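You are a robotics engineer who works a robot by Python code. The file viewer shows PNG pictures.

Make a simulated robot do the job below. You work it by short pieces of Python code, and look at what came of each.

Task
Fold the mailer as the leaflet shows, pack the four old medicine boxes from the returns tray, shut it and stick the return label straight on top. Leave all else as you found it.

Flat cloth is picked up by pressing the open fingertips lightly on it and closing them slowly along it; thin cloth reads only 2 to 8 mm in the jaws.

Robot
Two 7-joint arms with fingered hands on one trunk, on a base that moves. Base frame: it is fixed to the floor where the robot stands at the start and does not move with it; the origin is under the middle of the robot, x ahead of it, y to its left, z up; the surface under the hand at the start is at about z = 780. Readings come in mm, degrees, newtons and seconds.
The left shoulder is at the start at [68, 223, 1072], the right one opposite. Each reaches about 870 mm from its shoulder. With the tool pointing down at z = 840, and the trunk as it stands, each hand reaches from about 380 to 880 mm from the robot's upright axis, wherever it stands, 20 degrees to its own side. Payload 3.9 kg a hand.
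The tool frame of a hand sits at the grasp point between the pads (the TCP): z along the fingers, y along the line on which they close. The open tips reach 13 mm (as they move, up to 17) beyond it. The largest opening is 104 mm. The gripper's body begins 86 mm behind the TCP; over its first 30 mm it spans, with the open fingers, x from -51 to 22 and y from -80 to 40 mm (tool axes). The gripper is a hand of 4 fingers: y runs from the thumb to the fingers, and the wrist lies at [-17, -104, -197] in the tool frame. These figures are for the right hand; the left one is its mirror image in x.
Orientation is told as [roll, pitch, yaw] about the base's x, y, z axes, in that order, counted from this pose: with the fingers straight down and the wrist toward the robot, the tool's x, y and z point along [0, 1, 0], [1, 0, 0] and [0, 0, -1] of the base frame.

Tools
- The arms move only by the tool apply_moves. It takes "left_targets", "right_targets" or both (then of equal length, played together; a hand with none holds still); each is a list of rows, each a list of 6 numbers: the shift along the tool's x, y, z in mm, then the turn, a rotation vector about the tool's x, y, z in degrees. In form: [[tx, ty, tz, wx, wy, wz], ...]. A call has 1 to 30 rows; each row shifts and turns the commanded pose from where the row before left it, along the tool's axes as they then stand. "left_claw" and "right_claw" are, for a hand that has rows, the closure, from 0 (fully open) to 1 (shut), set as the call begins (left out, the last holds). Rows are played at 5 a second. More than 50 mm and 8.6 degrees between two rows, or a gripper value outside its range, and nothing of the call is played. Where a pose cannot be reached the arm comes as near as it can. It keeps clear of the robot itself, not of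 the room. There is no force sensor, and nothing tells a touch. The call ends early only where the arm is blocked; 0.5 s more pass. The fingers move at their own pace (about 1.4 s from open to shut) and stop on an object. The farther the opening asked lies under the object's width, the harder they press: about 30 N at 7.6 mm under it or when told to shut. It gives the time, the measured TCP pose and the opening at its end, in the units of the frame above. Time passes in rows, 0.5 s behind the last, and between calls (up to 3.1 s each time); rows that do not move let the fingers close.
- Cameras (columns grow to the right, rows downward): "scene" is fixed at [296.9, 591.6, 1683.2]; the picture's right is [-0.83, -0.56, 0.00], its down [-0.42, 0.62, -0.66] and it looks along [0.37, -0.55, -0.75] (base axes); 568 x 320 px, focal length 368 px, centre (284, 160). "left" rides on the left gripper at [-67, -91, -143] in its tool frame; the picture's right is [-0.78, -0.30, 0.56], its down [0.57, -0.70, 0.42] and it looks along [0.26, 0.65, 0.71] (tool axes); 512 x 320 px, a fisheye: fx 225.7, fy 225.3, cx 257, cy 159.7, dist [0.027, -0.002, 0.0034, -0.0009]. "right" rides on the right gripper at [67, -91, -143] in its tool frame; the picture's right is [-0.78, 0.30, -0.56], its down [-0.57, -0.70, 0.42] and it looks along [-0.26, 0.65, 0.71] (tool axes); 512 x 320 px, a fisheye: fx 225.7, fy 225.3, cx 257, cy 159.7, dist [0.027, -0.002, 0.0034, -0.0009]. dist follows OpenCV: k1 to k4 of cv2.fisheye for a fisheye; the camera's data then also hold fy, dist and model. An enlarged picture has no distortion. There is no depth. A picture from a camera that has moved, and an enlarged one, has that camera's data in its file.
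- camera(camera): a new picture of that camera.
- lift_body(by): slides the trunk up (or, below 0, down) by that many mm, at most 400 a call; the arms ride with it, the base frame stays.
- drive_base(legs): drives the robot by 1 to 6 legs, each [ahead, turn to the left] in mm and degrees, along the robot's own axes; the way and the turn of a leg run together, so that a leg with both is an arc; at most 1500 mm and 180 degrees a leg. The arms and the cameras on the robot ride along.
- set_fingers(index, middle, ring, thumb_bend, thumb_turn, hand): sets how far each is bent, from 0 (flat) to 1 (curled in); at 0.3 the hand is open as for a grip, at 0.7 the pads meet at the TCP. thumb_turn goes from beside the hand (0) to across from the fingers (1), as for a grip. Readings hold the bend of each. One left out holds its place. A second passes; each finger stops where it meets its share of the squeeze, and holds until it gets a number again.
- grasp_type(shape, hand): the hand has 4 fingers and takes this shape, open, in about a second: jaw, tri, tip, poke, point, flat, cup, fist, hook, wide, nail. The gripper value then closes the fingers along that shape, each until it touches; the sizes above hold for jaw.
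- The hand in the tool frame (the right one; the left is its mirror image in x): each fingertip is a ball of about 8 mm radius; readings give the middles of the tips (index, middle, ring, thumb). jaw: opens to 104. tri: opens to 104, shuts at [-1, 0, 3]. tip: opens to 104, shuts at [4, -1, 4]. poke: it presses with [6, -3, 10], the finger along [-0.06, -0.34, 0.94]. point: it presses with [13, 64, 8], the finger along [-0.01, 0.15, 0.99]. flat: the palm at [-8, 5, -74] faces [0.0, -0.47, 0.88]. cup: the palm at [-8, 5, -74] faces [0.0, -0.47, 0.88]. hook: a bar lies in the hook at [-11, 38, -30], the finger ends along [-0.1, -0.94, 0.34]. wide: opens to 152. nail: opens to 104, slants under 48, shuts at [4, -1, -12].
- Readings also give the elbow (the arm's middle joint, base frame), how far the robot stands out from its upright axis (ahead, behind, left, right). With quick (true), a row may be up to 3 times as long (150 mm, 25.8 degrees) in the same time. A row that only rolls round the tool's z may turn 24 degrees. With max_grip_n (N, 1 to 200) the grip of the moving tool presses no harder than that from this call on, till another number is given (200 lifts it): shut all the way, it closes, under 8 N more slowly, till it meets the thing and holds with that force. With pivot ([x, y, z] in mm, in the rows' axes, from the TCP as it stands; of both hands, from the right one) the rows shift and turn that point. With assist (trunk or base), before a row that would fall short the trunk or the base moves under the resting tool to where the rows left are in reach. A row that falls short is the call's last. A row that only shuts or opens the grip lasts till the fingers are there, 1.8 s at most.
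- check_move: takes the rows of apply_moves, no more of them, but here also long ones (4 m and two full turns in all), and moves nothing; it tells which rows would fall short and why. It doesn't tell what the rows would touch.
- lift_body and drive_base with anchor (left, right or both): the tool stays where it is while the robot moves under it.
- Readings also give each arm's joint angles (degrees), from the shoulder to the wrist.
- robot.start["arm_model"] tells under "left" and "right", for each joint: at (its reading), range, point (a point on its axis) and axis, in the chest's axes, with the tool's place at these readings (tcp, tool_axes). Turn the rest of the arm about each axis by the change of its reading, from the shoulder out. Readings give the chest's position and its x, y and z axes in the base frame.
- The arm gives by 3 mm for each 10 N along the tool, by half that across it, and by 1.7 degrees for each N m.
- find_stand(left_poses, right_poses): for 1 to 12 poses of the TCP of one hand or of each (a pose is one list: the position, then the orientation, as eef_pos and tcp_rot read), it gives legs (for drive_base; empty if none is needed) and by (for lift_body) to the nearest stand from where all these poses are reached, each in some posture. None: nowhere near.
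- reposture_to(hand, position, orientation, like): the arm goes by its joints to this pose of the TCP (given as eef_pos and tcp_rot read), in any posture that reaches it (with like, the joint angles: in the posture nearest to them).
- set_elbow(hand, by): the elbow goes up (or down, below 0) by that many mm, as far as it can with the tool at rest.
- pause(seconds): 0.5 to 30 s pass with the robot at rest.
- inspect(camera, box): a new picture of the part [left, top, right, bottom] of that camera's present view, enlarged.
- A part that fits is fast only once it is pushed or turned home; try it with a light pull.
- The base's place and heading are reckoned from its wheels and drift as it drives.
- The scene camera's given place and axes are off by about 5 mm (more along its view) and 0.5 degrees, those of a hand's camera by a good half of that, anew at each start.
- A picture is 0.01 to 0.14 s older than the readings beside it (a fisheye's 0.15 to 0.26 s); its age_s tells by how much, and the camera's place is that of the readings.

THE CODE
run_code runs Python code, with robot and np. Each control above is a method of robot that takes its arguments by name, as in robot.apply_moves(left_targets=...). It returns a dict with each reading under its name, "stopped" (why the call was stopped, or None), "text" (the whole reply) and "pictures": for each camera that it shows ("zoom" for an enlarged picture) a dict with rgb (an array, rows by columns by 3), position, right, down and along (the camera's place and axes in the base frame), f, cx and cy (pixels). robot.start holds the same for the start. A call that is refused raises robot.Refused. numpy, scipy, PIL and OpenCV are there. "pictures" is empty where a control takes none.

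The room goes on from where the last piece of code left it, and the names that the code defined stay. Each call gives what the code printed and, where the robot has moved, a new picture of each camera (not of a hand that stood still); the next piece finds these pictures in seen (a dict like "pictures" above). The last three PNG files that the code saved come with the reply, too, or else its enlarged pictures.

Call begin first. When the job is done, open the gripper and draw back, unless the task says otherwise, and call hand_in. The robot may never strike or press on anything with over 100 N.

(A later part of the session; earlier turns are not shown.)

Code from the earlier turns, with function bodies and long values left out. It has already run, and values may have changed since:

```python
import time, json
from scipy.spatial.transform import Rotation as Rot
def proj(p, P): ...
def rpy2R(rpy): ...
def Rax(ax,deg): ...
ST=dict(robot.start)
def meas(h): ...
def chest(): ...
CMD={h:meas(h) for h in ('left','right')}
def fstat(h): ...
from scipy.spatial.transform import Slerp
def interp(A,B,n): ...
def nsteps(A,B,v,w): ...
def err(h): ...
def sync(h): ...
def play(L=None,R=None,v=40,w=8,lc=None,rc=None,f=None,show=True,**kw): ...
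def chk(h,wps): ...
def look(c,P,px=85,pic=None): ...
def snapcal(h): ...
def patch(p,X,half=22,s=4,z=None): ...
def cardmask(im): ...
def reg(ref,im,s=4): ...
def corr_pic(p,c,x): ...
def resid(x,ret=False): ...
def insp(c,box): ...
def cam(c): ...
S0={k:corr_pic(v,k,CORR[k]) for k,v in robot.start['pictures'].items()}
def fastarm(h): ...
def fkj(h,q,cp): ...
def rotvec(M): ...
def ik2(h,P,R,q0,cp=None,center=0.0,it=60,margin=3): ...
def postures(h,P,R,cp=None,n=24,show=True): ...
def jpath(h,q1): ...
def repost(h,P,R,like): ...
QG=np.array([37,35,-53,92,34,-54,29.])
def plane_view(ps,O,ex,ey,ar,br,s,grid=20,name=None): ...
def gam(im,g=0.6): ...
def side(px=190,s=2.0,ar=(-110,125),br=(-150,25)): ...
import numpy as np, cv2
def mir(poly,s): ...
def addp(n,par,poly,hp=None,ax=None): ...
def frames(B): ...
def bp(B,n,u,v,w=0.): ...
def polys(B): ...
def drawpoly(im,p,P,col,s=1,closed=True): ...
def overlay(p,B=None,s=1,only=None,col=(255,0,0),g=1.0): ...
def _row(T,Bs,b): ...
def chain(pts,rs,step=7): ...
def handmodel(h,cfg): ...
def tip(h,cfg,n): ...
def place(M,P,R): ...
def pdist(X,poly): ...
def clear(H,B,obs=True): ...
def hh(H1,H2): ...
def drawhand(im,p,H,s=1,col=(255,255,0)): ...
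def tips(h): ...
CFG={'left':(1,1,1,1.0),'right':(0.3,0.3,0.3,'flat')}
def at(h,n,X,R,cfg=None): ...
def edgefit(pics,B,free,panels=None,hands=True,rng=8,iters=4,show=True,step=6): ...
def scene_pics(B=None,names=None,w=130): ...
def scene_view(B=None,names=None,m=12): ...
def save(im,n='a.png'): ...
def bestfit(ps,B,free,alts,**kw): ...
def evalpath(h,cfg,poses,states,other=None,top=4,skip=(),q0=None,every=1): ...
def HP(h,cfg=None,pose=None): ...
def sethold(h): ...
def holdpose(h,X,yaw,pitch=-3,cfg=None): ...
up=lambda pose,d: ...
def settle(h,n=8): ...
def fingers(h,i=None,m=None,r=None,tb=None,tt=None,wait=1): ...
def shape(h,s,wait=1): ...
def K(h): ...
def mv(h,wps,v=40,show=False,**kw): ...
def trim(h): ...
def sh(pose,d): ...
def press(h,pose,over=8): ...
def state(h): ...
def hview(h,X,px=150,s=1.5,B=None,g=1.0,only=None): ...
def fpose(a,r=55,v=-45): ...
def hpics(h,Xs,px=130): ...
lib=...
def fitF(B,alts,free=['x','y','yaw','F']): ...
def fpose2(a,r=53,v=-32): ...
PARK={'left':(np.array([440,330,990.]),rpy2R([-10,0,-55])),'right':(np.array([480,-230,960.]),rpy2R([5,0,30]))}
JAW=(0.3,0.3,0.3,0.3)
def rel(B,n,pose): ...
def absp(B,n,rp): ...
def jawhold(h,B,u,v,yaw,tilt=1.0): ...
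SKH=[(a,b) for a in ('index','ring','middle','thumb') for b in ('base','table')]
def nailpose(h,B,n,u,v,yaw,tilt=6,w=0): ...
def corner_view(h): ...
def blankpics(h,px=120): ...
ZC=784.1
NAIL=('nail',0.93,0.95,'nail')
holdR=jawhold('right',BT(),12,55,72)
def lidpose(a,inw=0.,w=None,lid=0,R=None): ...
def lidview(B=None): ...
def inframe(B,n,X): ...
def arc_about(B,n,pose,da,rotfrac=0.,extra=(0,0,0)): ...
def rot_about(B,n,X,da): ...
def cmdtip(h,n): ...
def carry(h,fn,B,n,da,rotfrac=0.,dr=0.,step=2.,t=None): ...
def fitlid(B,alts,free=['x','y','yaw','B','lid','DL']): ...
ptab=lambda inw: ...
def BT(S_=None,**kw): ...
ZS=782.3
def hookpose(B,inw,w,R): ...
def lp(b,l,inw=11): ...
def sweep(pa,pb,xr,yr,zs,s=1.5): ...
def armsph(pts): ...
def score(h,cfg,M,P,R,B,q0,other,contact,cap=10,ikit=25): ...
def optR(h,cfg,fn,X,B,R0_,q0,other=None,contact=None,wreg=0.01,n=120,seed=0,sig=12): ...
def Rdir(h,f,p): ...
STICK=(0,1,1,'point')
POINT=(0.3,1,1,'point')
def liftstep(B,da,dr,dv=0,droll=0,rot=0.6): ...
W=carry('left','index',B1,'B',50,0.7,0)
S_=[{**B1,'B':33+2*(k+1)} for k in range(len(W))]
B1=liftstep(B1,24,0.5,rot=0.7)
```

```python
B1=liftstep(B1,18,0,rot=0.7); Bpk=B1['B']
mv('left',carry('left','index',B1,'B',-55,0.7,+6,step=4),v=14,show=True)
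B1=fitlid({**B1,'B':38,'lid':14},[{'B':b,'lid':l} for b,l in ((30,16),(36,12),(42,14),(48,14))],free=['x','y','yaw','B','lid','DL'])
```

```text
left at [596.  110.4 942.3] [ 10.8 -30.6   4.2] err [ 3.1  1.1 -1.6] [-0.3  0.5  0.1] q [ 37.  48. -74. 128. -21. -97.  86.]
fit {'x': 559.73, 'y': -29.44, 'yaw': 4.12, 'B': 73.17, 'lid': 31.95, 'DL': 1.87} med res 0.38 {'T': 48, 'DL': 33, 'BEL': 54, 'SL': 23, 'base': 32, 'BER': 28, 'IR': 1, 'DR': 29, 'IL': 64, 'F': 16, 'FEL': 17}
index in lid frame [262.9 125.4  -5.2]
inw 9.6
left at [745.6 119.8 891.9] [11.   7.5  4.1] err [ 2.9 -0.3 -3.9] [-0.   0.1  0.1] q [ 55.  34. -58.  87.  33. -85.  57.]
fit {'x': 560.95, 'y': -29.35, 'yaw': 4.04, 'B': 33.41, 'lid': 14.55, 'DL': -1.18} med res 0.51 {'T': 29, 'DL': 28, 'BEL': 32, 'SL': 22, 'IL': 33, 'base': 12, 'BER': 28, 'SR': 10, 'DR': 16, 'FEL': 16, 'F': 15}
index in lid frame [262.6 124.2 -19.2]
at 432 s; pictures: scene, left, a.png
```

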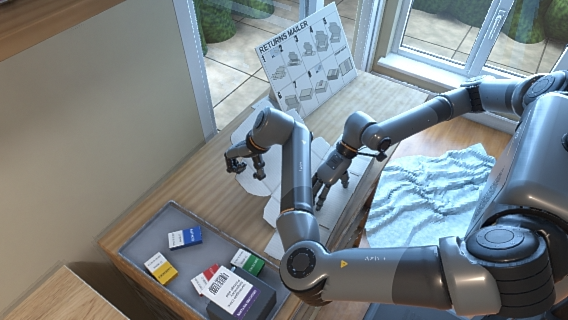

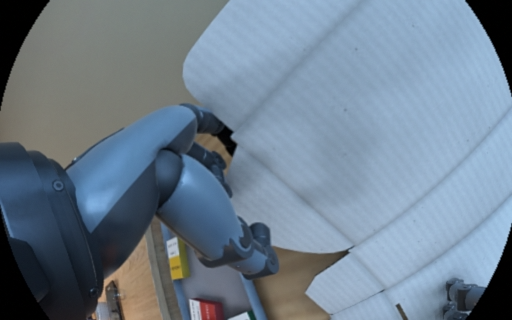

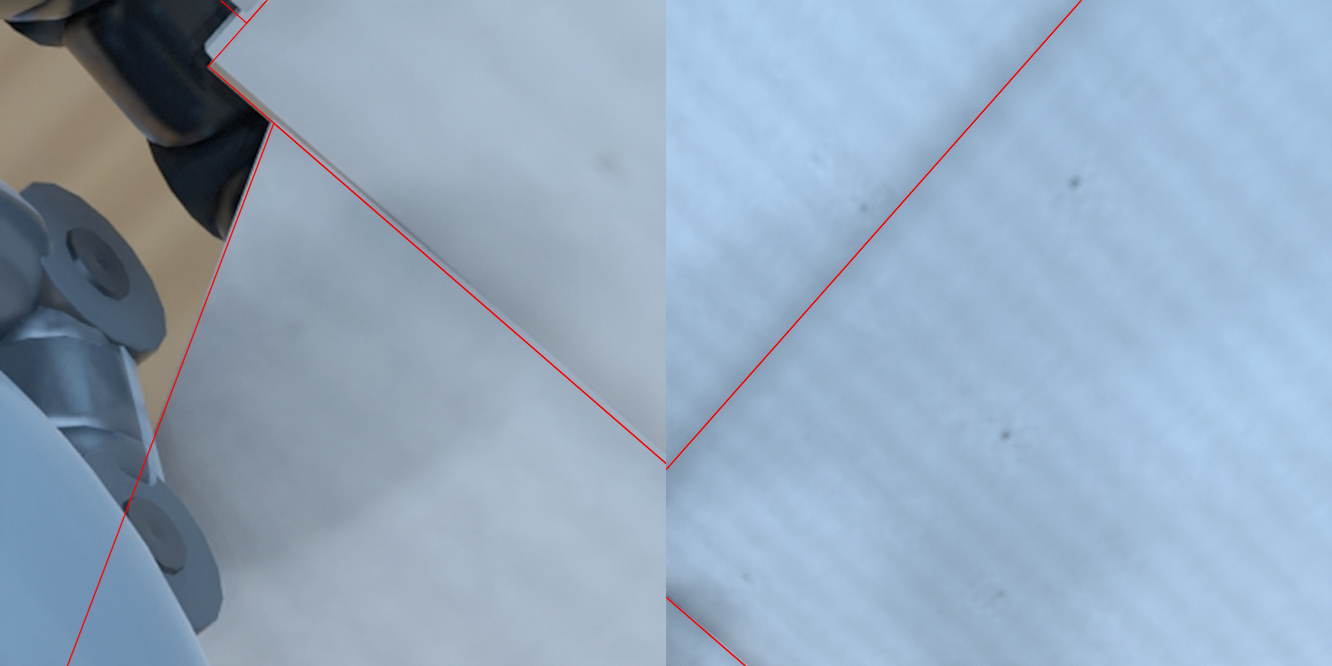

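```python
Rl_=frames(B1)['lid'][0]; P,R=CMD['left']
P1=P+Rl_[:,2]*5+Rl_[:,0]*22+Rl_[:,1]*10; P2=P1+Rl_[:,1]*70+Rl_[:,0]*5+Rl_[:,2]*10
evalpath('left',NAIL,[(P1,R),(P2,R)],[{**B1,'B':37}]*2)
mv('left',[(P+Rl_[:,2]*5,R),(P1,R),(P2,R)],v=8)
PARK['left']=(np.array([520,330,1000.]),rpy2R([-10,0,-55]))
mv('left',[(np.array([680,260,980.]),rpy2R([0,0,-15])),PARK['left']])
mv('right',[up(holdR,15),up(holdR,100)],v=15); PARK['right']=(np.array([520,-220,960.]),rpy2R([5,0,35])); mv('right',[PARK['right']])
ps=scene_pics(B1)+hpics('right',[bp(B1,'lid',200,-100),bp(B1,'B',100,-120)],130)
BX=bestfit(ps,{**B1,'z':ZC},['x','y','yaw','B','lid','T','DL','DR','F'],[{'B':b,'lid':l} for b,l in ((34,16),(38,14),(42,14))],rng=8)
save(overlay(scene_view(BX),BX,2))
```

```text
0 [753. 131. 915.] ik 0.0 mg 31  index/T 11 index/DL 16 middle/DL 17 palm/T 21
1 [744. 200. 926.] ik 0.0 mg 35  index/DL 43 thumb/DL 57 middle/DL 62 index/T 82
fit {'x': 560.67, 'y': -29.41, 'yaw': 4.19, 'B': 35.12, 'lid': 13.41, 'T': 2.3, 'DL': -0.53, 'DR': 0.77, 'F': 89.38} med res 0.19 {'T': 53, 'BER': 62, 'DR': 53, 'BEL': 20, 'SL': 21, 'DL': 29, 'base': 54, 'IL': 24, 'FER': 27, 'SR': 40, 'IR': 44, 'F': 34, 'FEL': 25}
at 445 s; pictures: scene, right, left, a.png
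```

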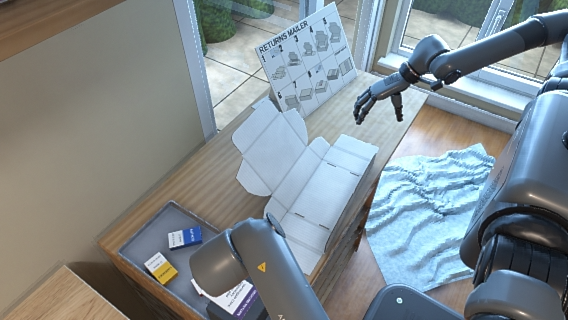

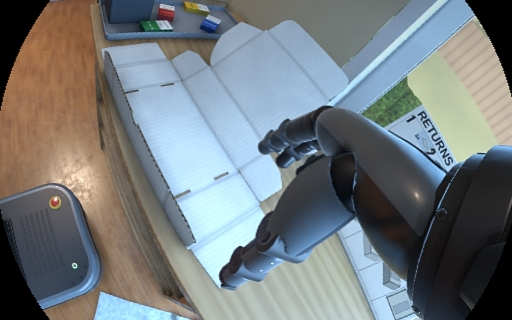

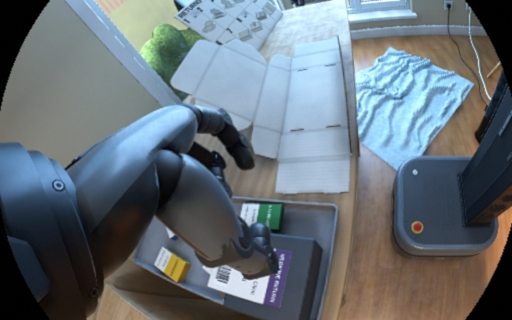

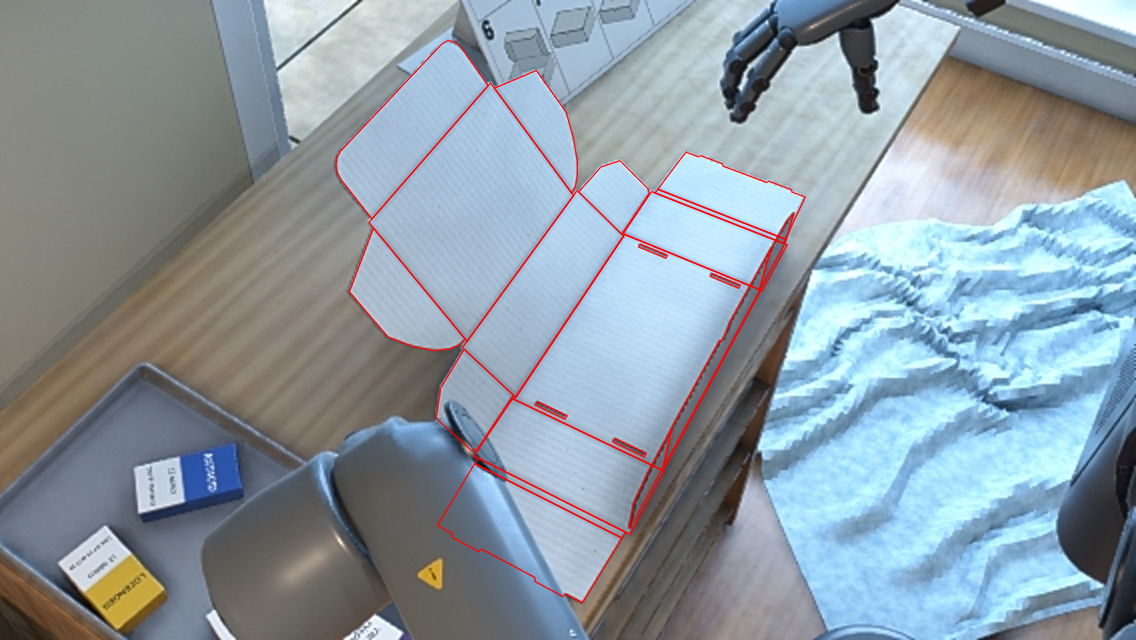

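```python
BX.update(T=2,DL=0,DR=0)
HOLD3=(0.3,0.3,0.3,'flat')
def hold3(h,B,u,v,yaw,pitch=-8):
    sg=1 if h=='right' else -1; R=Rax('z',yaw)@rpy2R([3.5*sg,pitch,0]); return bp(B,'base',u,v,7.7)-R@np.array([-11*sg,60,4.]),R
for yaw,u in ((20,-15),(35,-10),(10,-25)):
    hR=hold3('right',BT(),u,40,yaw); print(yaw,u); evalpath('right',HOLD3,[hR]*3,[BT(B=b,lid=l) for b,l in ((35,13),(120,13),(138,0))],skip=SKH,q0=QG)
hR=hold3('right',BT(),-15,40,22); HO=HP('right',HOLD3,hR)
t0=time.time(); SOL={}
for nm,cfg,fn in (('stick',STICK,'index'),('point',POINT,'index')):
    for pn,p in (('robot',(-1,0,0)),('robotup',(-1,0,1)),('up',(0,0,1))):
        B=BT(B=33); X=bp(B,'B',137,104,-10); R_=Rdir('left',(0.0,-0.85,-0.5),p)
        qs=postures('left',X-R_@tip('left',cfg,fn),R_,n=6,show=False)
        for q0,_,_ in qs[:2]:
            b=optR('left',cfg,fn,X,B,R_,q0,other=HO,n=90); SOL[(nm,pn,int(q0[5]>0))]=b; print(nm,pn,'%.0f'%b[0],b[2],'f',(b[3]@[0,.77,.64]).round(2).tolist(),'palm',(b[3]@[0,-.64,.77]).round(2).tolist(),np.round(b[1]))
print(time.time()-t0, ST['left_joint angles'])
```

```text
20 -15
0 [483.  -1. 786.] ik 0.0 mg 20  thumb/F -4 index/F 9 palm/F 10 middle/F 16
1 [483.  -1. 786.] ik 0.0 mg 20  thumb/F -4 index/F 9 palm/F 10 middle/F 16
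2 [483.  -1. 786.] ik 0.0 mg 20  thumb/F -4 wrist/T 5 index/F 9 ring/lid 9
35 -10
0 [492. -16. 786.] ik 0.0 mg 17  thumb/F -4 palm/F 12 index/F 13 middle/F 24
1 [492. -16. 786.] ik 0.0 mg 17  thumb/F -4 palm/F 12 index/F 13 wrist/T 18
2 [492. -16. 786.] ik 0.0 mg 17  wrist/T -19 thumb/F -4 palm/lid -2 ring/lid -2
10 -25
0 [472.   9. 786.] ik 0.0 mg 22  thumb/F -5 index/F 2 ring/F 6 middle/F 8
1 [472.   9. 786.] ik 0.0 mg 22  thumb/F -5 index/F 2 ring/F 6 middle/F 8
2 [472.   9. 786.] ik 0.0 mg 22  thumb/F -5 index/F 2 ring/F 6 middle/F 8
stick robot 129 ((np.float64(3.0), 'index', 'BEL'), 106, np.float64(0.0), 13) f [0.24, -0.81, -0.53] palm [-0.9, -0.39, 0.2] [  60.   60. -105.   80.    5.   46.  159.]
stick robot 43 ((np.float64(7.6), 'index', 'BEL'), 131, np.float64(0.0), 16) f [-0.14, -0.89, -0.44] palm [-0.56, -0.3, 0.78] [ 35.  27. -14.  58. 108. -99.  58.]
stick robotup 18 ((np.float64(7.6), 'index', 'BEL'), 132, np.float64(0.0), 16) f [-0.16, -0.88, -0.44] palm [-0.47, -0.32, 0.82] [ 35.  26. -13.  57. 107. -99.  64.]
stick robotup 12 ((np.float64(7.9), 'index', 'BEL'), 136, np.float64(0.0), 17) f [-0.18, -0.86, -0.47] palm [-0.64, -0.26, 0.72] [  44.   30.  -46.   29.  -52.   98. -153.]
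stick up 12 ((np.float64(7.6), 'index', 'BEL'), 142, np.float64(0.0), 18) f [-0.25, -0.88, -0.41] palm [-0.08, -0.4, 0.91] [  47.   29.  -52.   26.  -40.   97. -120.]
stick up 17 ((np.float64(7.2), 'index', 'BEL'), 139, np.float64(0.0), 16) f [-0.22, -0.88, -0.43] palm [-0.08, -0.42, 0.91] [ 37.  24. -10.  55. 107. -99.  89.]
point robot 253 ((np.float64(-0.6), 'thumb', 'DL'), 143, np.float64(0.0), 21) f [0.03, -0.89, -0.46] palm [-0.97, 0.08, -0.22] [ 45.  21. -13.  41.  88. -94. -17.]
point robot 259 ((np.float64(-1.1), 'thumb', 'DL'), 143, np.float64(0.1), 14) f [0.03, -0.88, -0.47] palm [-0.98, 0.06, -0.17] [ 55.  27. -84.  16. -23.  87. 139.]
point robotup 141 ((np.float64(2.5), 'index', 'BEL'), 128, np.float64(0.0), 43) f [0.25, -0.63, -0.73] palm [-0.48, -0.74, 0.47] [ 17.  30. -18.  95.  79. -72.  82.]
point robotup 141 ((np.float64(2.5), 'index', 'BEL'), 128, np.float64(0.0), 48) f [0.25, -0.63, -0.73] palm [-0.48, -0.74, 0.47] [  29.   48.  -45.   73.  -65.   54. -124.]
point up 145 ((np.float64(2.0), 'index', 'BEL'), 124, np.float64(0.0), 52) f [0.26, -0.66, -0.7] palm [-0.39, -0.74, 0.55] [  25.   46.  -41.   74.  -65.   53. -120.]
point up 145 ((np.float64(2.0), 'index', 'BEL'), 124, np.float64(0.0), 46) f [0.26, -0.66, -0.7] palm [-0.39, -0.74, 0.55] [ 15.  31. -17.  95.  82. -69.  86.]
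8.005905151367188 [-11.2, 86.5, 15.6, 121.6, 116.1, -67.5, -28.0]
at 445 s; pictures: none, as the robot has not moved
```

```python
for yaw,u,pt in ((15,-5,-3),(15,-10,0),(15,5,-5),(10,-5,2)):
    hR=hold3('right',BT(),u,45,yaw,pt); print(yaw,u,pt); evalpath('right',HOLD3,[hR]*2,[BT(B=b,lid=l) for b,l in ((120,13),(138,-5))],skip=SKH,q0=QG)
hR=hold3('right',BT(),-5,45,15,-2); HO=HP('right',HOLD3,hR)
b=SOL[('stick','robotup',0)]; seq=[]; R_=b[3]; q=b[1]
for a in (30,45,60,75,90,105,120,135,143):
    B=BT(B=a,lid=min(13,135-a)); X=bp(B,'B',135 if a<50 else 132,103 if a<50 else 98,-10)
    b=optR('left',STICK,'index',X,B,R_,q,other=HO,n=120,wreg=0.03,sig=8); R_=b[3]; q=b[1]; seq.append((a,R_)); print(a,'%.0f'%b[0],b[2],'f',(b[3]@[0,.77,.64]).round(2).tolist(),'palm',(b[3]@[0,-.64,.77]).round(2).tolist(),np.round(b[1]))
```

```text
15 -5 -3
0 [492.  10. 792.] ik 0.0 mg 21  thumb/F 8 wrist/T 19 palm/F 20 middle/lid 25
1 [492.  10. 792.] ik 0.0 mg 22  wrist/T -2 middle/lid 4 ring/lid 4 palm/lid 5
15 -10 0
0 [487.  10. 795.] ik 0.0 mg 20  thumb/F 9 wrist/T 12 palm/F 22 ring/lid 24
1 [487.  10. 795.] ik 0.0 mg 21  wrist/T -8 ring/lid 3 middle/lid 3 palm/lid 4
15 5 -5
0 [501.  11. 789.] ik 0.0 mg 23  thumb/F 8 wrist/T 18 middle/lid 19 palm/F 20
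1 [501.  11. 789.] ik 0.0 mg 23  wrist/T -3 middle/lid -2 ring/lid -1 palm/lid 1
10 -5 2
0 [492.  15. 797.] ik 0.0 mg 22  wrist/T 3 thumb/F 16 middle/lid 18 ring/lid 20
1 [492.  15. 797.] ik 0.0 mg 23  wrist/T -17 middle/lid -3 ring/lid -2 palm/lid -1
30 20 ((np.float64(7.0), 'index', 'BEL'), 109, np.float64(0.0), 15) f [-0.17, -0.87, -0.46] palm [-0.47, -0.34, 0.82] [  35.   25.  -12.   57.  105. -100.   65.]
45 6 ((np.float64(8.2), 'index', 'BEL'), 100, np.float64(0.0), 17) f [-0.13, -0.89, -0.44] palm [-0.49, -0.32, 0.81] [ 30.  26. -11.  66. 107. -98.  66.]
60 1 ((np.float64(9.3), 'thumb', 'DL'), 89, np.float64(0.0), 18) f [-0.13, -0.9, -0.43] palm [-0.51, -0.31, 0.8] [ 27.  28. -11.  71. 108. -97.  68.]
75 8 ((np.float64(9.3), 'index', 'B'), 74, np.float64(0.0), 25) f [-0.01, -0.9, -0.45] palm [-0.7, -0.31, 0.65] [ 19.  30. -11.  85. 106. -90.  58.]
90 8 ((np.float64(9.3), 'index', 'B'), 59, np.float64(0.0), 32) f [0.11, -0.89, -0.44] palm [-0.84, -0.32, 0.44] [ 12.  32. -11.  95. 103. -83.  45.]
105 8 ((np.float64(9.3), 'thumb', 'DL'), 46, np.float64(0.0), 39) f [0.22, -0.87, -0.44] palm [-0.93, -0.33, 0.19] [  5.  34. -12. 103.  98. -76.  33.]
120 13 ((np.float64(9.6), 'index', 'B'), 28, np.float64(0.0), 33) f [0.36, -0.83, -0.43] palm [-0.93, -0.32, -0.17] [ -2.  36. -15. 111.  90. -66.  18.]
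135 7 ((np.float64(10.0), 'index_tip', 'B'), 29, np.float64(0.0), 31) f [0.35, -0.81, -0.47] palm [-0.91, -0.17, -0.39] [ -2.  40. -18. 113.  86. -63.   8.]
143 3 ((np.float64(8.8), 'ring', 'SL'), 31, np.float64(0.0), 29) f [0.35, -0.79, -0.51] palm [-0.88, -0.1, -0.46] [ -1.  44. -21. 115.  83. -61.   7.]
at 445 s; pictures: none, as the robot has not moved
```

```python
shape('left','point'); fingers('left',i=0.0); CFG['left']=STICK; fstat('left')
shape('right','flat'); fingers('right',0.3,0.3,0.3); CFG['right']=HOLD3; fstat('right')
sl=Slerp([a for a,_ in seq],Rot.from_matrix([R for _,R in seq]))
def bpose(a,B=None):
    B=BT(B,B=a) if 0 else {**(B or BX),'z':ZS,'B':a}; t=np.clip((a-45)/20,0,1)
    return at('left','index',bp(B,'B',135-2*t,102-4*t,-10),sl(np.clip(a,30,143)).as_matrix())
def dense(h,wps,v=25,w=8,start=None):
    out=[]; cur=start or CMD[h]
    for W in wps: out+=interp(cur,W,nsteps(cur,W,v,w)); cur=W
    return out
def checkpath(h,wps,B=None,cfg=None,other='auto',skip=(),v=25,start=None,q0=None):
    B=B or BT(); cfg=cfg or CFG[h]; o='right' if h=='left' else 'left'; other=HP(o) if isinstance(other,str) else other
    q=np.array(ST[h+'_joint angles'] if q0 is None else q0,float); M=handmodel(h,cfg); worst={}; mh=999; me=0; mm=99
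    for k,(P,R) in enumerate(dense(h,wps,v,start=start)):
        q,e,pts,mg=ik2(h,P,R,q,center=0.1,it=25); H=place(M,P,R); H['arm']=armsph(pts); me=max(me,e); mm=min(mm,mg)
        if other: mh=min(mh,hh(H,other))
        for a,d in clear(H,B).items():
            if a not in skip and d<worst.get(a,(99,))[0]: worst[a]=(d,k)
    print(h,'path: ik %.1f margin %.0f hh %.0f |'%(me,mm,mh),' '.join('%s/%s %.0f@%d'%(*a,*b) for a,b in sorted(worst.items(),key=lambda t:t[1])[:5]),'of',k)
    return q
p30=bpose(30); f_=p30[1]@[0,.77,.64]
WL=[sh(p30,-f_*110+[-40,0,90]),sh(p30,-f_*90),sh(p30,-f_*40),p30]
checkpath('left',WL); print(chk('left',WL))
```

```text
left w 49.8 bend [0.01, 1.0, 1.0, 1.0, 0.87] tips [[-15.9, 95.3, -24.9], [10.9, -6.7, -56.0], [30.0, -9.1, -61.4], [-17.6, 30.3, -26.3]]
right w 43.2 bend [0.31, 0.3, 0.3, 0.35, 0.0] tips [[11.9, 57.8, 2.8], [-10.4, 60.7, 4.0], [-35.1, 60.2, 0.1], [41.6, 55.8, -46.6]]
left path: ik 0.0 margin 7 hh 307 | index/BEL 1@24 index/DL 1@23 index/B 2@24 index/lid 6@25 arm/disp 14@25 of 25
every row is in reach
left fingertips at the last pose, as now bent (base frame): [[685.0, 81.0, 803.0], [660.0, 162.0, 872.0], [645.0, 174.0, 866.0], [677.0, 111.0, 860.0]]
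at 457 s; pictures: scene, right
```

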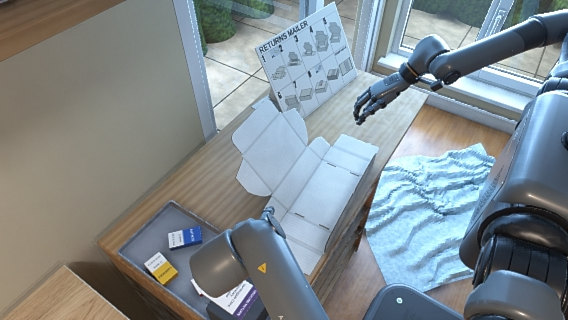

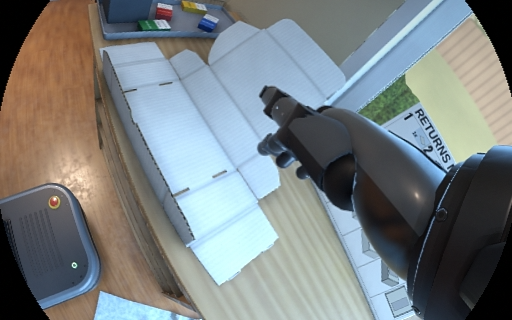

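```python
holdR=hR; W=[(np.array([480,-90,940.]),hR[1]),up(hR,110),up(hR,12)]; checkpath('right',W,skip=SKH)
mv('right',W[:2]); press('right',hR,12)
mv('left',WL[:1],show=True); print(ST['left_elbow'])
off=np.array([7,0,-4.]); WL=[WL[0],sh(p30,-f_*90+off),sh(p30,-f_*40+off),sh(p30,off),p30]
q=checkpath('left',WL); _,_,pts,_=fkj('left',q,chest()[0]); print(pts[3:6])
```

```text
right path: ik 127.4 margin 3 hh 183 | thumb/F 20@14 index/F 32@14 palm/F 32@14 thumb/FEL 35@14 ring/F 39@14 of 14
right at [ 504.  -137.3  843.7] [ 4.5 -1.2 26.2] err [  12.5 -147.2   63.1] [ 0.7  1.1 11.2] q [-68. 146.  25. 126. -22. -22. 140.]
left at [ 623.8  206.7 1028.7] [-134.7   61.1  -70.7] err [ 2.7  0.1 -1.7] [-0.   0.6 -0.2] q [ 41.  59. -33.  73. 144. -94.  70.]
[338.2, 455.0, 1101.8]
left path: ik 0.0 margin 5 hh 109 | index/BEL 5@11 index/B 5@11 index/lid 6@11 index/DL 7@11 ring/BEL 10@10 of 11
[[360.1 326.9 995.2]
 [470.1 330.9 969. ]
 [702.3 324.7 909.6]]
at 465 s; pictures: scene, right, left
```

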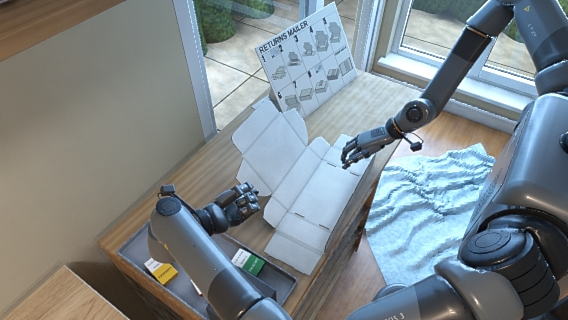

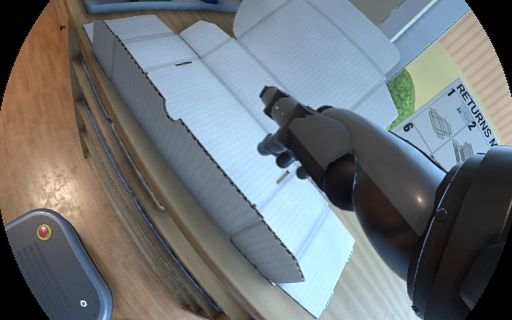

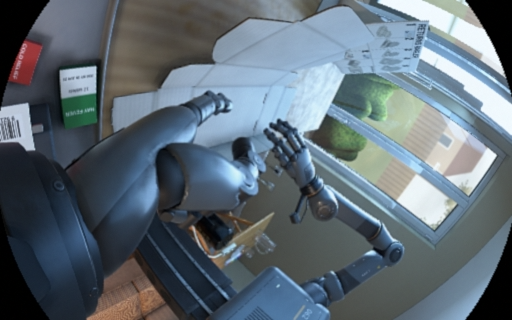

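```python
sync('right'); state('right'); print(sorted(clear(HP('right'),BT()).items(),key=lambda t:t[1])[:3])
_play=play
def play(L=None,R=None,v=40,w=8,check=True,tol=25,**kw):
    if check:
        for h,W in (('left',L),('right',R)):
            if W is None: continue
            W=[(np.array(p,float),np.array(r,float)) for p,r in W]
            if np.linalg.norm(W[-1][0]-CMD[h][0])<25 and len(W)==1: continue
            Wc=[W[int(i)] for i in np.unique(np.linspace(0,len(W)-1,min(len(W),25)).round())]
            t=chk(h,Wc)
            if not t.startswith('every'): raise RuntimeError('would fall short: '+t[:500])
    r=_play(L=L,R=R,v=v,w=w,**kw)
    for h,W in (('left',L),('right',R)):
        if W is not None and np.linalg.norm(err(h)[0])>tol:
            print(r['text'][:400]); e=err(h)[0]; sync(h); raise RuntimeError('fell short %s %s'%(h,e))
    return r
P,R=CMD['right']; print(chk('right',[(P+[10,-40,90],R)]))
edgefit(scene_pics(BX),BX,['x','y','yaw','B','lid','F','FER'],rng=6);
for P_,rpy in (([560,-200,930],[0,-10,25]),([580,-180,900],[0,-5,25])):
    print(P_); postures('right',P_,rpy2R(rpy),n=10)
save(overlay(scene_view(BX),BX,1.5))
```

```text
right tcp [ 504.2 -137.4  843.9] err [0. 0. 0.] [0. 0. 0.] tips [[550.7, -101.0, 843.2], [563.2, -119.6, 840.3], [573.7, -142.2, 842.2], [536.7, -79.3, 894.7]] [0.31, 0.3, 0.3, 0.35, 0.0]
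[(('index', 'F'), np.float64(46.5869740004368)), (('middle', 'base'), np.float64(49.90970006178702)), (('ring', 'base'), np.float64(51.507917453640516))]
every row is in reach
right fingertips at the last pose, as now bent (base frame): [[560.0, -141.0, 934.0], [572.0, -161.0, 931.0], [582.0, -183.0, 934.0], [546.0, -119.0, 986.0]]
fit {'x': 560.71, 'y': -29.46, 'yaw': 4.2, 'B': 35.59, 'lid': 12.95, 'F': 89.34, 'FER': -1.9} med res 0.22 {'T': 47, 'BER': 40, 'DR': 52, 'BEL': 27, 'SL': 21, 'DL': 18, 'base': 50, 'IL': 63, 'SR': 22, 'IR': 17, 'F': 34, 'FER': 15, 'FEL': 26}
[560, -200, 930]
   [  -5.   15.   16.  128. -139.   83.  155.] margin 16 elbow [ 160. -292.  911.]
   [  5.  93. -32. 141.  29. -34.  57.] margin 3 elbow [ 191. -500. 1194.]
[580, -180, 900]
   [  -1.   15.   10.  122. -145.   84.  158.] margin 14 elbow [ 184. -290.  912.]
   [ 16.  79. -41. 135.  35. -47.  46.] margin 9 elbow [ 226. -488. 1129.]
at 465 s; pictures: scene, a.png
```

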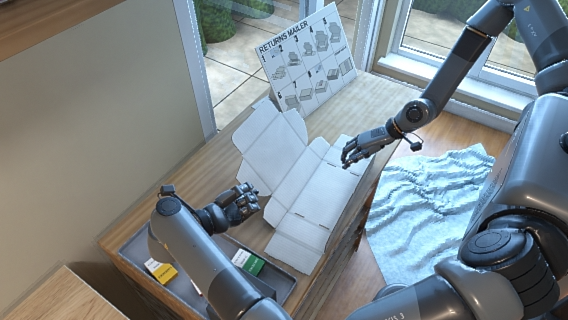

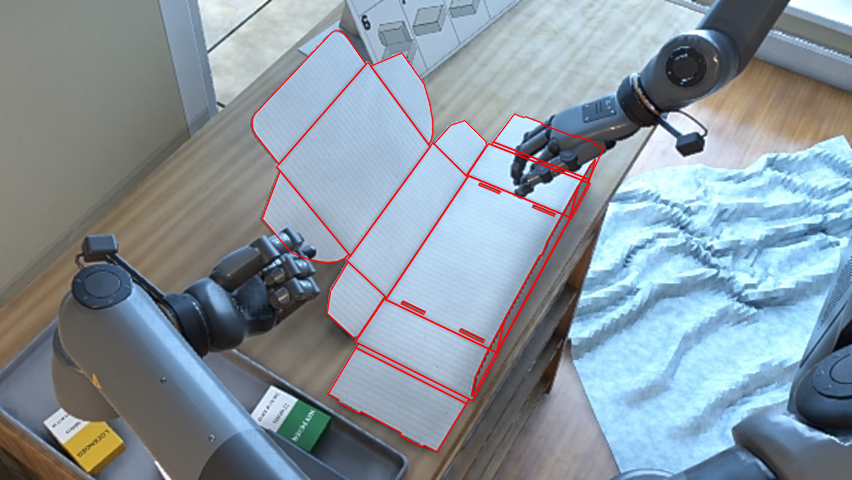

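```python
P,R=CMD['right']; mv('right',[(P+[10,-40,110],R)],show=True)
for P_,rpy in (([590,-130,950],[0,5,40]),([560,-60,930],[0,0,25]),([600,-200,960],[0,10,55])):
    q,e,pts,mg=ik2('right',np.array(P_,float),rpy2R(rpy),[30,50,-45,115,45,-55,20],center=0.1); print(P_,rpy,np.round(q),e,mg); jpath('right',q)
```

```text
right at [ 513.2 -177.8  955.6] [ 4.5 -1.3 26.2] err [-1.  -0.4  1.7] [ 0.1 -0.2  0. ] q [-21. 138.  -7. 138. -11.  -4. 130.]
[590, -130, 950] [0, 5, 40] [ 39.  73. -45. 131.  64. -62.  26.] 6.99034746430598e-05 12.763831694726747
  tcp [ 511. -178.  956.] wrist [ 428. -255. 1148.] elbow [ 229. -412. 1386.]
  tcp [ 580. -216. 1005.] wrist [ 445. -283. 1170.] elbow [ 199. -447. 1353.]
  tcp [ 619. -256. 1030.] wrist [ 460. -303. 1179.] elbow [ 185. -475. 1309.]
  tcp [ 637. -274. 1025.] wrist [ 477. -308. 1177.] elbow [ 190. -492. 1259.]
  tcp [ 639. -257.  999.] wrist [ 497. -294. 1168.] elbow [ 214. -496. 1210.]
  tcp [ 625. -203.  970.] wrist [ 519. -257. 1159.] elbow [ 253. -487. 1168.]
  tcp [ 590. -130.  950.] wrist [ 534. -199. 1155.] elbow [ 301. -463. 1139.]
[560, -60, 930] [0, 0, 25] [ 35.  59. -53. 137.  33. -73.  55.] 0.00019265990034155497 6.941986181242299
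  tcp [ 511. -178.  956.] wrist [ 428. -255. 1148.] elbow [ 229. -412. 1386.]
  tcp [ 571. -211.  996.] wrist [ 434. -281. 1158.] elbow [ 197. -454. 1343.]
  tcp [ 605. -239. 1011.] wrist [ 442. -291. 1154.] elbow [ 184. -484. 1286.]
  tcp [ 621. -242. 1000.] wrist [ 453. -281. 1142.] elbow [ 193. -498. 1222.]
  tcp [ 621. -208.  972.] wrist [ 466. -247. 1129.] elbow [ 221. -494. 1161.]
  tcp [ 602. -141.  945.] wrist [ 476. -192. 1123.] elbow [ 265. -471. 1110.]
  tcp [560. -60. 930.] wrist [ 472. -119. 1127.] elbow [ 318. -430. 1075.]
[600, -200, 960] [0, 10, 55] [ 38.  77. -37. 123.  86. -66.  -5.] 9.224537153135627e-05 21.44677706190153
  tcp [ 511. -178.  956.] wrist [ 428. -255. 1148.] elbow [ 229. -412. 1386.]
  tcp [ 594. -230. 1014.] wrist [ 454. -287. 1178.] elbow [ 200. -445. 1357.]
  tcp [ 638. -290. 1045.] wrist [ 475. -317. 1195.] elbow [ 186. -471. 1316.]
  tcp [ 653. -328. 1039.] wrist [ 496. -336. 1198.] elbow [ 189. -489. 1270.]
  tcp [ 649. -324. 1008.] wrist [ 521. -337. 1190.] elbow [ 209. -496. 1225.]
  tcp [ 632. -276.  976.] wrist [ 548. -314. 1179.] elbow [ 243. -490. 1186.]
  tcp [ 600. -200.  960.] wrist [ 574. -266. 1172.] elbow [ 288. -472. 1157.]
at 466 s; pictures: scene, right
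```

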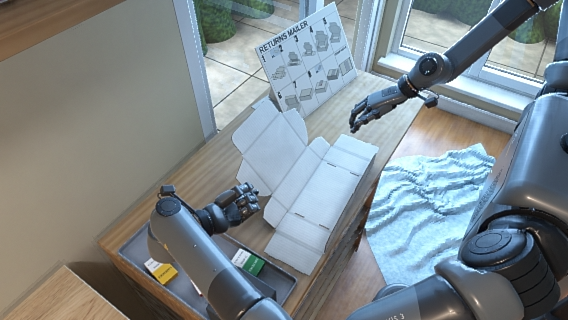

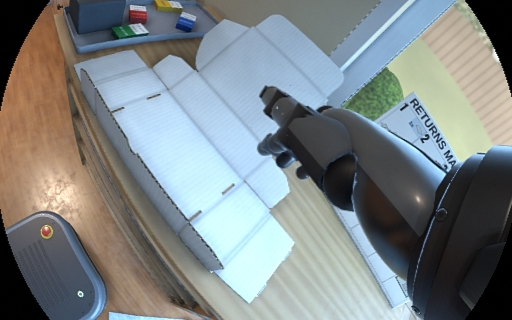

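```python
repost('right',[590,-130,950],[0,5,40],[39,73,-45,131,64,-62,26])
W=[sh(hR,[45,-20,90]),sh(hR,[15,0,35]),up(hR,12),hR]; checkpath('right',W,skip=SKH); print(chk('right',W))
```

```text
right [589.8, -128.7, 948.6] [0.0, 5.1, 40.0] [39.0, 72.6, -45.2, 131.5, 63.6, -62.2, 26.7] [301.3, -463.0, 1139.8]
right path: ik 0.0 margin 8 hh 143 | thumb/F 9@11 palm/F 21@11 index/F 26@11 thumb/FEL 29@11 middle/F 32@11 of 11
every row is in reach
right fingertips at the last pose, as now bent (base frame): [[545.0, 36.0, 794.0], [553.0, 14.0, 791.0], [559.0, -9.0, 794.0], [534.0, 61.0, 845.0]]
at 469 s; pictures: scene, right
```

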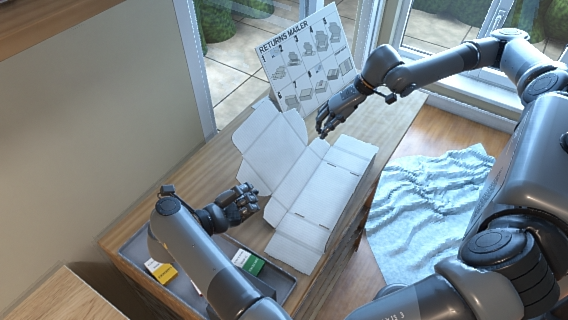

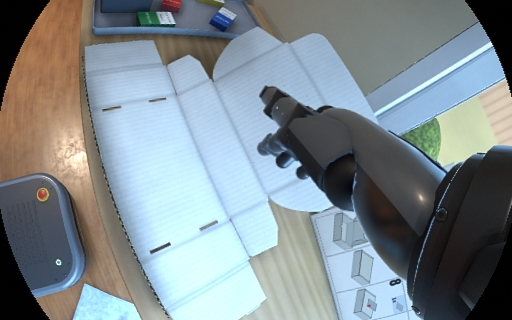

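```python
mv('right',W[:2],v=25); press('right',hR,12)
mv('left',WL[1:2],v=20,show=True); trim('left')
def armclear(h):
    _,_,pts,_=fkj(h,np.array(ST[h+'_joint angles']),chest()[0]); H=HP(h,pose=meas(h)); H['arm']=armsph(pts)
    print(h,'elbow',pts[3],'wrist',pts[5],' '.join('%s/%s %.0f'%(*a,b) for a,b in sorted(clear(H,BT()).items(),key=lambda t:t[1])[:6]))
armclear('left'); checkpath('left',WL[2:]); print(chk('left',WL[2:]+[bpose(a) for a in range(45,146,15)]))
z=look('scene',[680,230,860],px=170); save(overlay(z,BX,2))
```

```text
right at [495.1  12.2 791.2] [ 3.1 -4.6 14.7] err [ 3.6  2.3 10.6] [ 0.3 -2.6 -0.3] q [ 23.  42. -75. 124.  -8. -71.  77.]
left at [667.1 188.  924.6] [-134.3   61.   -70.4] err [ 2.3 -1.1 -2.6] [-0.1  0.4 -0.2] q [  52.   38.  -38.   37.  131. -103.   54.]
left elbow [ 398.7  368.1 1075.1] wrist [724.3 401.9 946.9] index/DL 17 palm/disp 40 index/BEL 40 thumb/DL 49 wrist/disp 53 ring/tray 53
left path: ik 0.0 margin 10 hh 109 | index/BEL 5@5 index/B 5@5 index/lid 6@5 index/DL 7@5 ring/BEL 10@4 of 5
every row is in reach
left fingertips at the last pose, as now bent (base frame): [[592.0, 72.0, 830.0], [526.0, 160.0, 838.0], [531.0, 175.0, 826.0], [537.0, 105.0, 839.0]]
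at 479 s; pictures: scene, right, left, a.png
```

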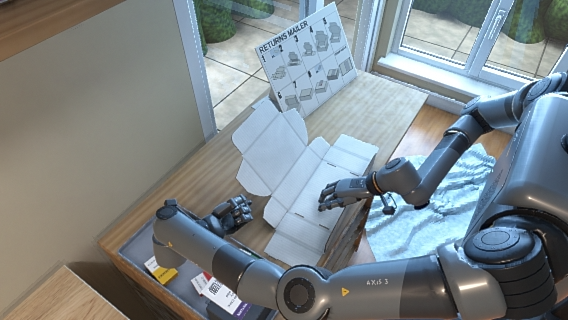

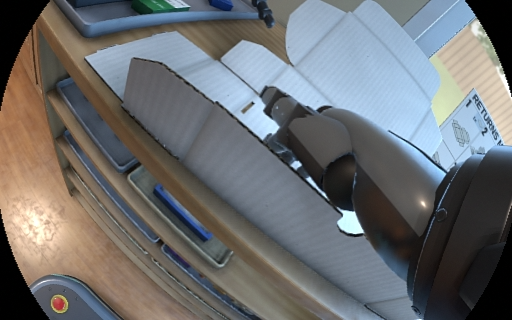

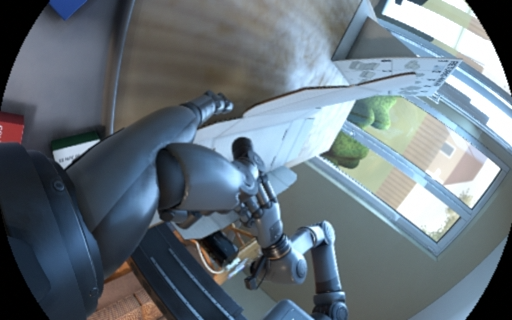

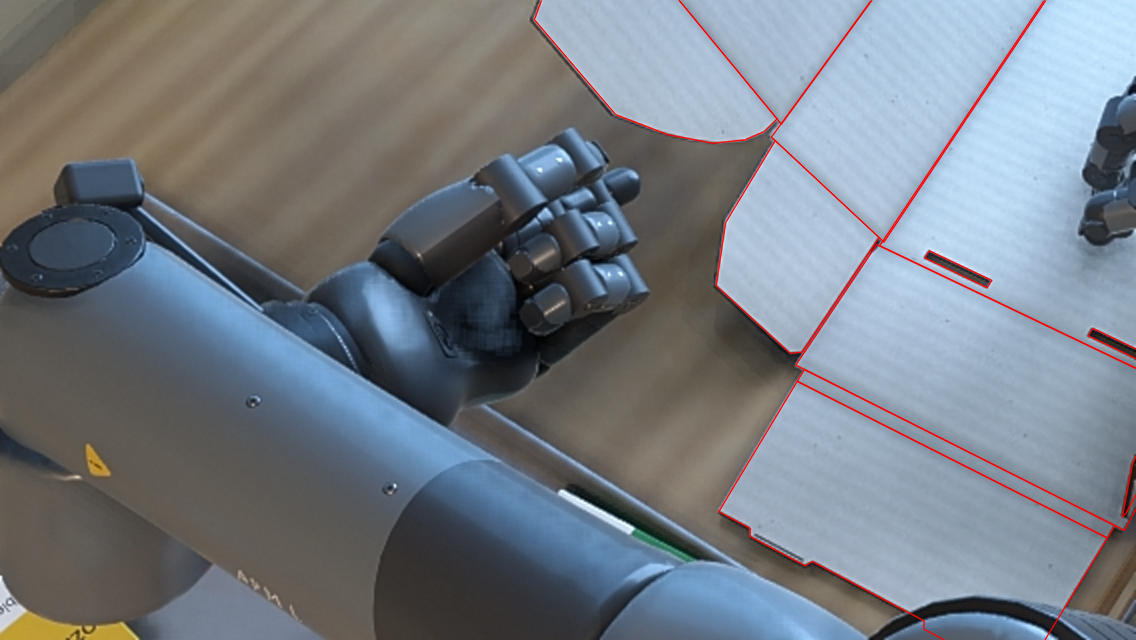

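```python
lib=lib.replace("[(-17,-62,-138),(-17,-80,-165),(-17,-104,-197)],[36,38,48],15)","[(-17,-62,-138),(-17,-80,-165),(-17,-104,-197),(-17,-116,-213)],[36,40,50,46],15)"); exec(lib)
q=np.array(ST['left_joint angles'])
for a in (30,45,60,75,90,105,120,135,143):
    P,R=bpose(a); q,e,pts,mg=ik2('left',P,R,q,center=0.0); H=HP('left',pose=(P,R)); H['arm']=armsph(pts); c=clear(H,None)
    print(a,'wrist',pts[5],'elbow',pts[3],' '.join('%s/%s %.0f'%(*k,b) for k,b in sorted(c.items(),key=lambda t:t[1])[:4]))
im=overlay(z,None,2); H=HP('left',pose=meas('left')); _,_,pts,_=fkj('left',np.array(ST['left_joint angles']),chest()[0]); save(drawhand(im,z,{'w':H['wrist'],'c':H['cam'],'a':armsph(pts)},2))
```

```text
30 wrist [701.1 324.8 909.6] elbow [ 379.1  367.9 1044.1] index/table 17 wrist/disp 20 arm/disp 20 ring/table 39
45 wrist [683.  327.8 916.4] elbow [ 360.   389.7 1040.3] wrist/disp 13 arm/disp 19 index/table 31 ring/table 49
60 wrist [672.4 325.1 923.4] elbow [ 349.8  401.  1040. ] wrist/disp 15 arm/disp 21 index/table 41 ring/table 57
75 wrist [632.4 323.  929.8] elbow [ 314.6  429.1 1036.1] wrist/disp 16 arm/disp 22 index/table 48 ring/table 55
90 wrist [593.7 321.2 927.9] elbow [ 282.2  446.9 1032.2] wrist/disp 14 arm/disp 20 palm/table 50 ring/table 50
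105 wrist [556.  316.3 925.2] elbow [ 252.6  460.  1031.3] wrist/disp 12 arm/disp 17 ring/table 41 palm/table 44
120 wrist [514.7 306.5 921.6] elbow [ 223.9  471.1 1034. ] wrist/disp 10 arm/disp 16 ring/table 23 palm/table 37
135 wrist [512.  304.9 926.1] elbow [ 224.1  474.4 1039.1] ring/table 13 wrist/disp 15 arm/disp 20 middle/table 26
143 wrist [507.9 298.9 934.7] elbow [ 226.   478.8 1047.2] ring/table 11 middle/table 22 wrist/disp 25 arm/disp 30
at 479 s; pictures: a.png
```

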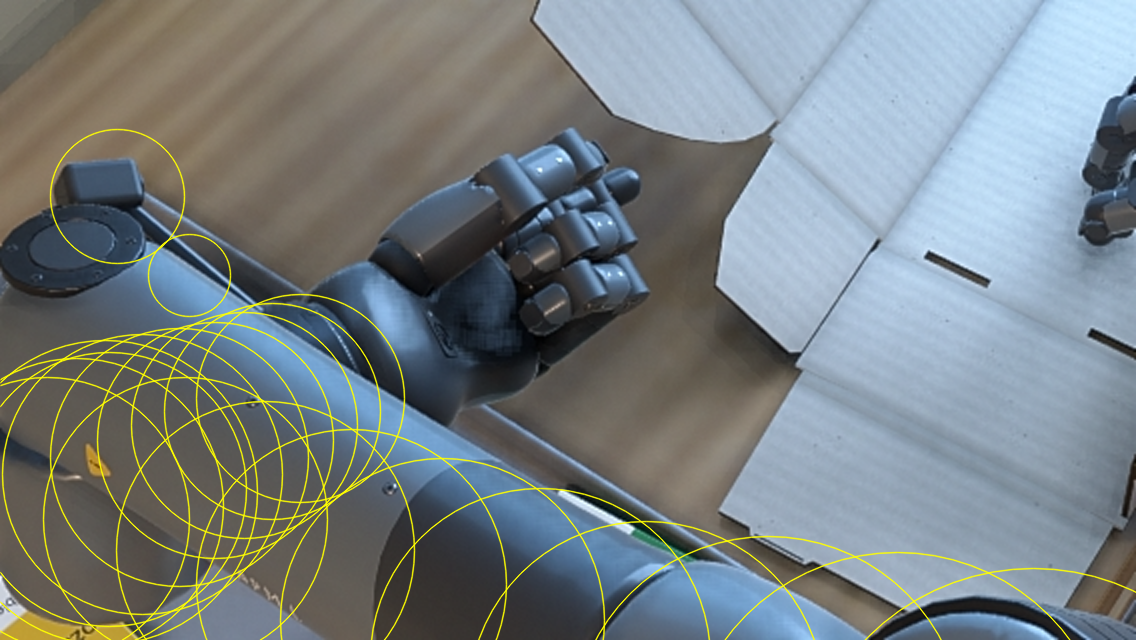

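```python
def axis6(h,q):
    p,R,pts,J=fkj(h,np.array(q,float),chest()[0]); a=J[3:,5]; return pts,a/np.linalg.norm(a)
pts,a6=axis6('left',ST['left_joint angles']); print(a6,[ (d,(proj(z,pts[5]+a6*d)*2).round()) for d in (-110,-90,-70,70,90,110)])
pr_,a6r=axis6('right',ST['right_joint angles']); print(a6r, proj(S0['scene'],pr_[5]+a6r*90),proj(S0['scene'],pr_[5]-a6r*90))
def bpose(a,B=None):
    B={**(B or BX),'z':ZS,'B':a}; t=np.clip((a-45)/20,0,1); n=frames(B)['B'][0][:,2]
    return at('left','index',bp(B,'B',135-2*t,102-4*t,-10),Rax(n,-5*np.clip((a-25)/15,0,1))@sl(np.clip(a,30,143)).as_matrix())
q=np.array(ST['left_joint angles'])
for a in (30,45,60,90,120,143):
    P,R=bpose(a); q,e,pts,mg=ik2('left',P,R,q,center=0.0); H=HP('left',pose=(P,R)); c=clear(H,BT(B=a,lid=min(13,135-a)))
    print(a,'wrist',pts[5],'mg %.0f hh %.0f'%(mg,hh(H,HP('right'))),'disp %.0f'%c[('wrist','disp')],' '.join('%s/%s %.0f'%(*k,b) for k,b in sorted(c.items(),key=lambda t:t[1])[:5]))
```

```text
[ 0.1 -0.3  0.9] [(-110, array([142., 727.])), (-90, array([136., 686.])), (-70, array([131., 645.])), (70, array([ 87., 322.])), (90, array([ 81., 271.])), (110, array([ 74., 219.]))]
[ 0.8 -0.1  0.6] [379.9 145.6] [420.7 202.6]
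30 wrist [707.3 322.8 913.1] mg 25 hh 109 disp 27 index/B -1 index/BEL -1 index/DL 1 index/lid 1 index/table 17
45 wrist [698.5 320.4 931.3] mg 27 hh 105 disp 34 index/B -1 index/BEL -0 index/lid 1 index/DL 2 palm/DL 19
60 wrist [683.6 316.7 941.7] mg 31 hh 95 disp 36 index/B -1 index/BEL 1 index/lid 2 index/DL 5 thumb/DL 7
90 wrist [594.3 312.6 949.3] mg 39 hh 61 disp 36 index/B -1 index/BEL 2 index/lid 3 index/DL 5 thumb/DL 8
120 wrist [505.2 295.2 939.4] mg 27 hh 28 disp 31 index/B -1 index/BEL 2 index/lid 2 index/DL 4 thumb/DL 7
143 wrist [492.9 286.7 946.6] mg 23 hh 25 disp 41 index/B -1 index/lid 3 index/DL 5 index/BEL 5 thumb/DL 7
at 479 s; pictures: none, as the robot has not moved
```

```python
def armsph(pts,a6=None):
    if a6 is None:
        f=pts[5]-pts[4]; return chain([pts[3],pts[4],pts[5]],[58,48,45],40)
    return np.vstack([chain([pts[3],pts[4],pts[5]+a6*72],[58,46,38],40),[[*(pts[5]+a6*40),42]]])
p30=bpose(30); f_=p30[1]@[0,.77,.64]
mv('left',[sh(p30,-f_*90+off),sh(p30,-f_*40+off),sh(p30,off),p30],v=8,show=True)
mv('left',[bpose(a) for a in range(33,66,3)],v=6,show=True); fstat('left')
def fitback(B,alts,free=['x','y','yaw','B','lid']):
    ps=scene_pics(B,['T','DL','DR','BER','lid'])+hpics('right',[bp(B,'lid',250,100),bp(B,'F',-130,120),bp(B,'B',110,140)],130)
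    B=bestfit(ps,B,free,alts,rng=8); zs=scene_view(B); save(np.hstack([overlay(zs,B,1.6),overlay(ps[-1],B,1.0)])); return B
B1=fitback({**BX,'B':63},[{'B':58},{'B':64}])
```

```text
left at [641.7 110.7 890.6] [-133.2   62.   -70.1] err [-0.4  0.3  0.2] [0.2 0.2 0.6] q [ 45.  37. -41.  54. 131. -90.  59.]
left at [610.3 104.8 912.3] [-121.3   60.4  -60.1] err [-1.3  0.6  0.5] [0.3 0.2 0.4] q [ 39.  47. -42.  74. 133. -81.  61.]
left w 51.3 bend [0.0, 1.0, 1.0, 1.0, 0.87] tips [[-16.8, 97.2, -25.2], [10.9, -6.7, -56.0], [30.0, -9.1, -61.4], [-17.6, 30.3, -26.3]]
fit {'x': 559.09, 'y': -29.74, 'yaw': 4.3, 'B': 62.63, 'lid': 14.79} med res 0.39 {'T': 41, 'BER': 27, 'IR': 13, 'DR': 29, 'DL': 9, 'SR': 11, 'base': 30, 'F': 10, 'FEL': 17, 'BEL': 49, 'SL': 32, 'IL': 15}
at 486 s; pictures: scene, right, left, a.png
```

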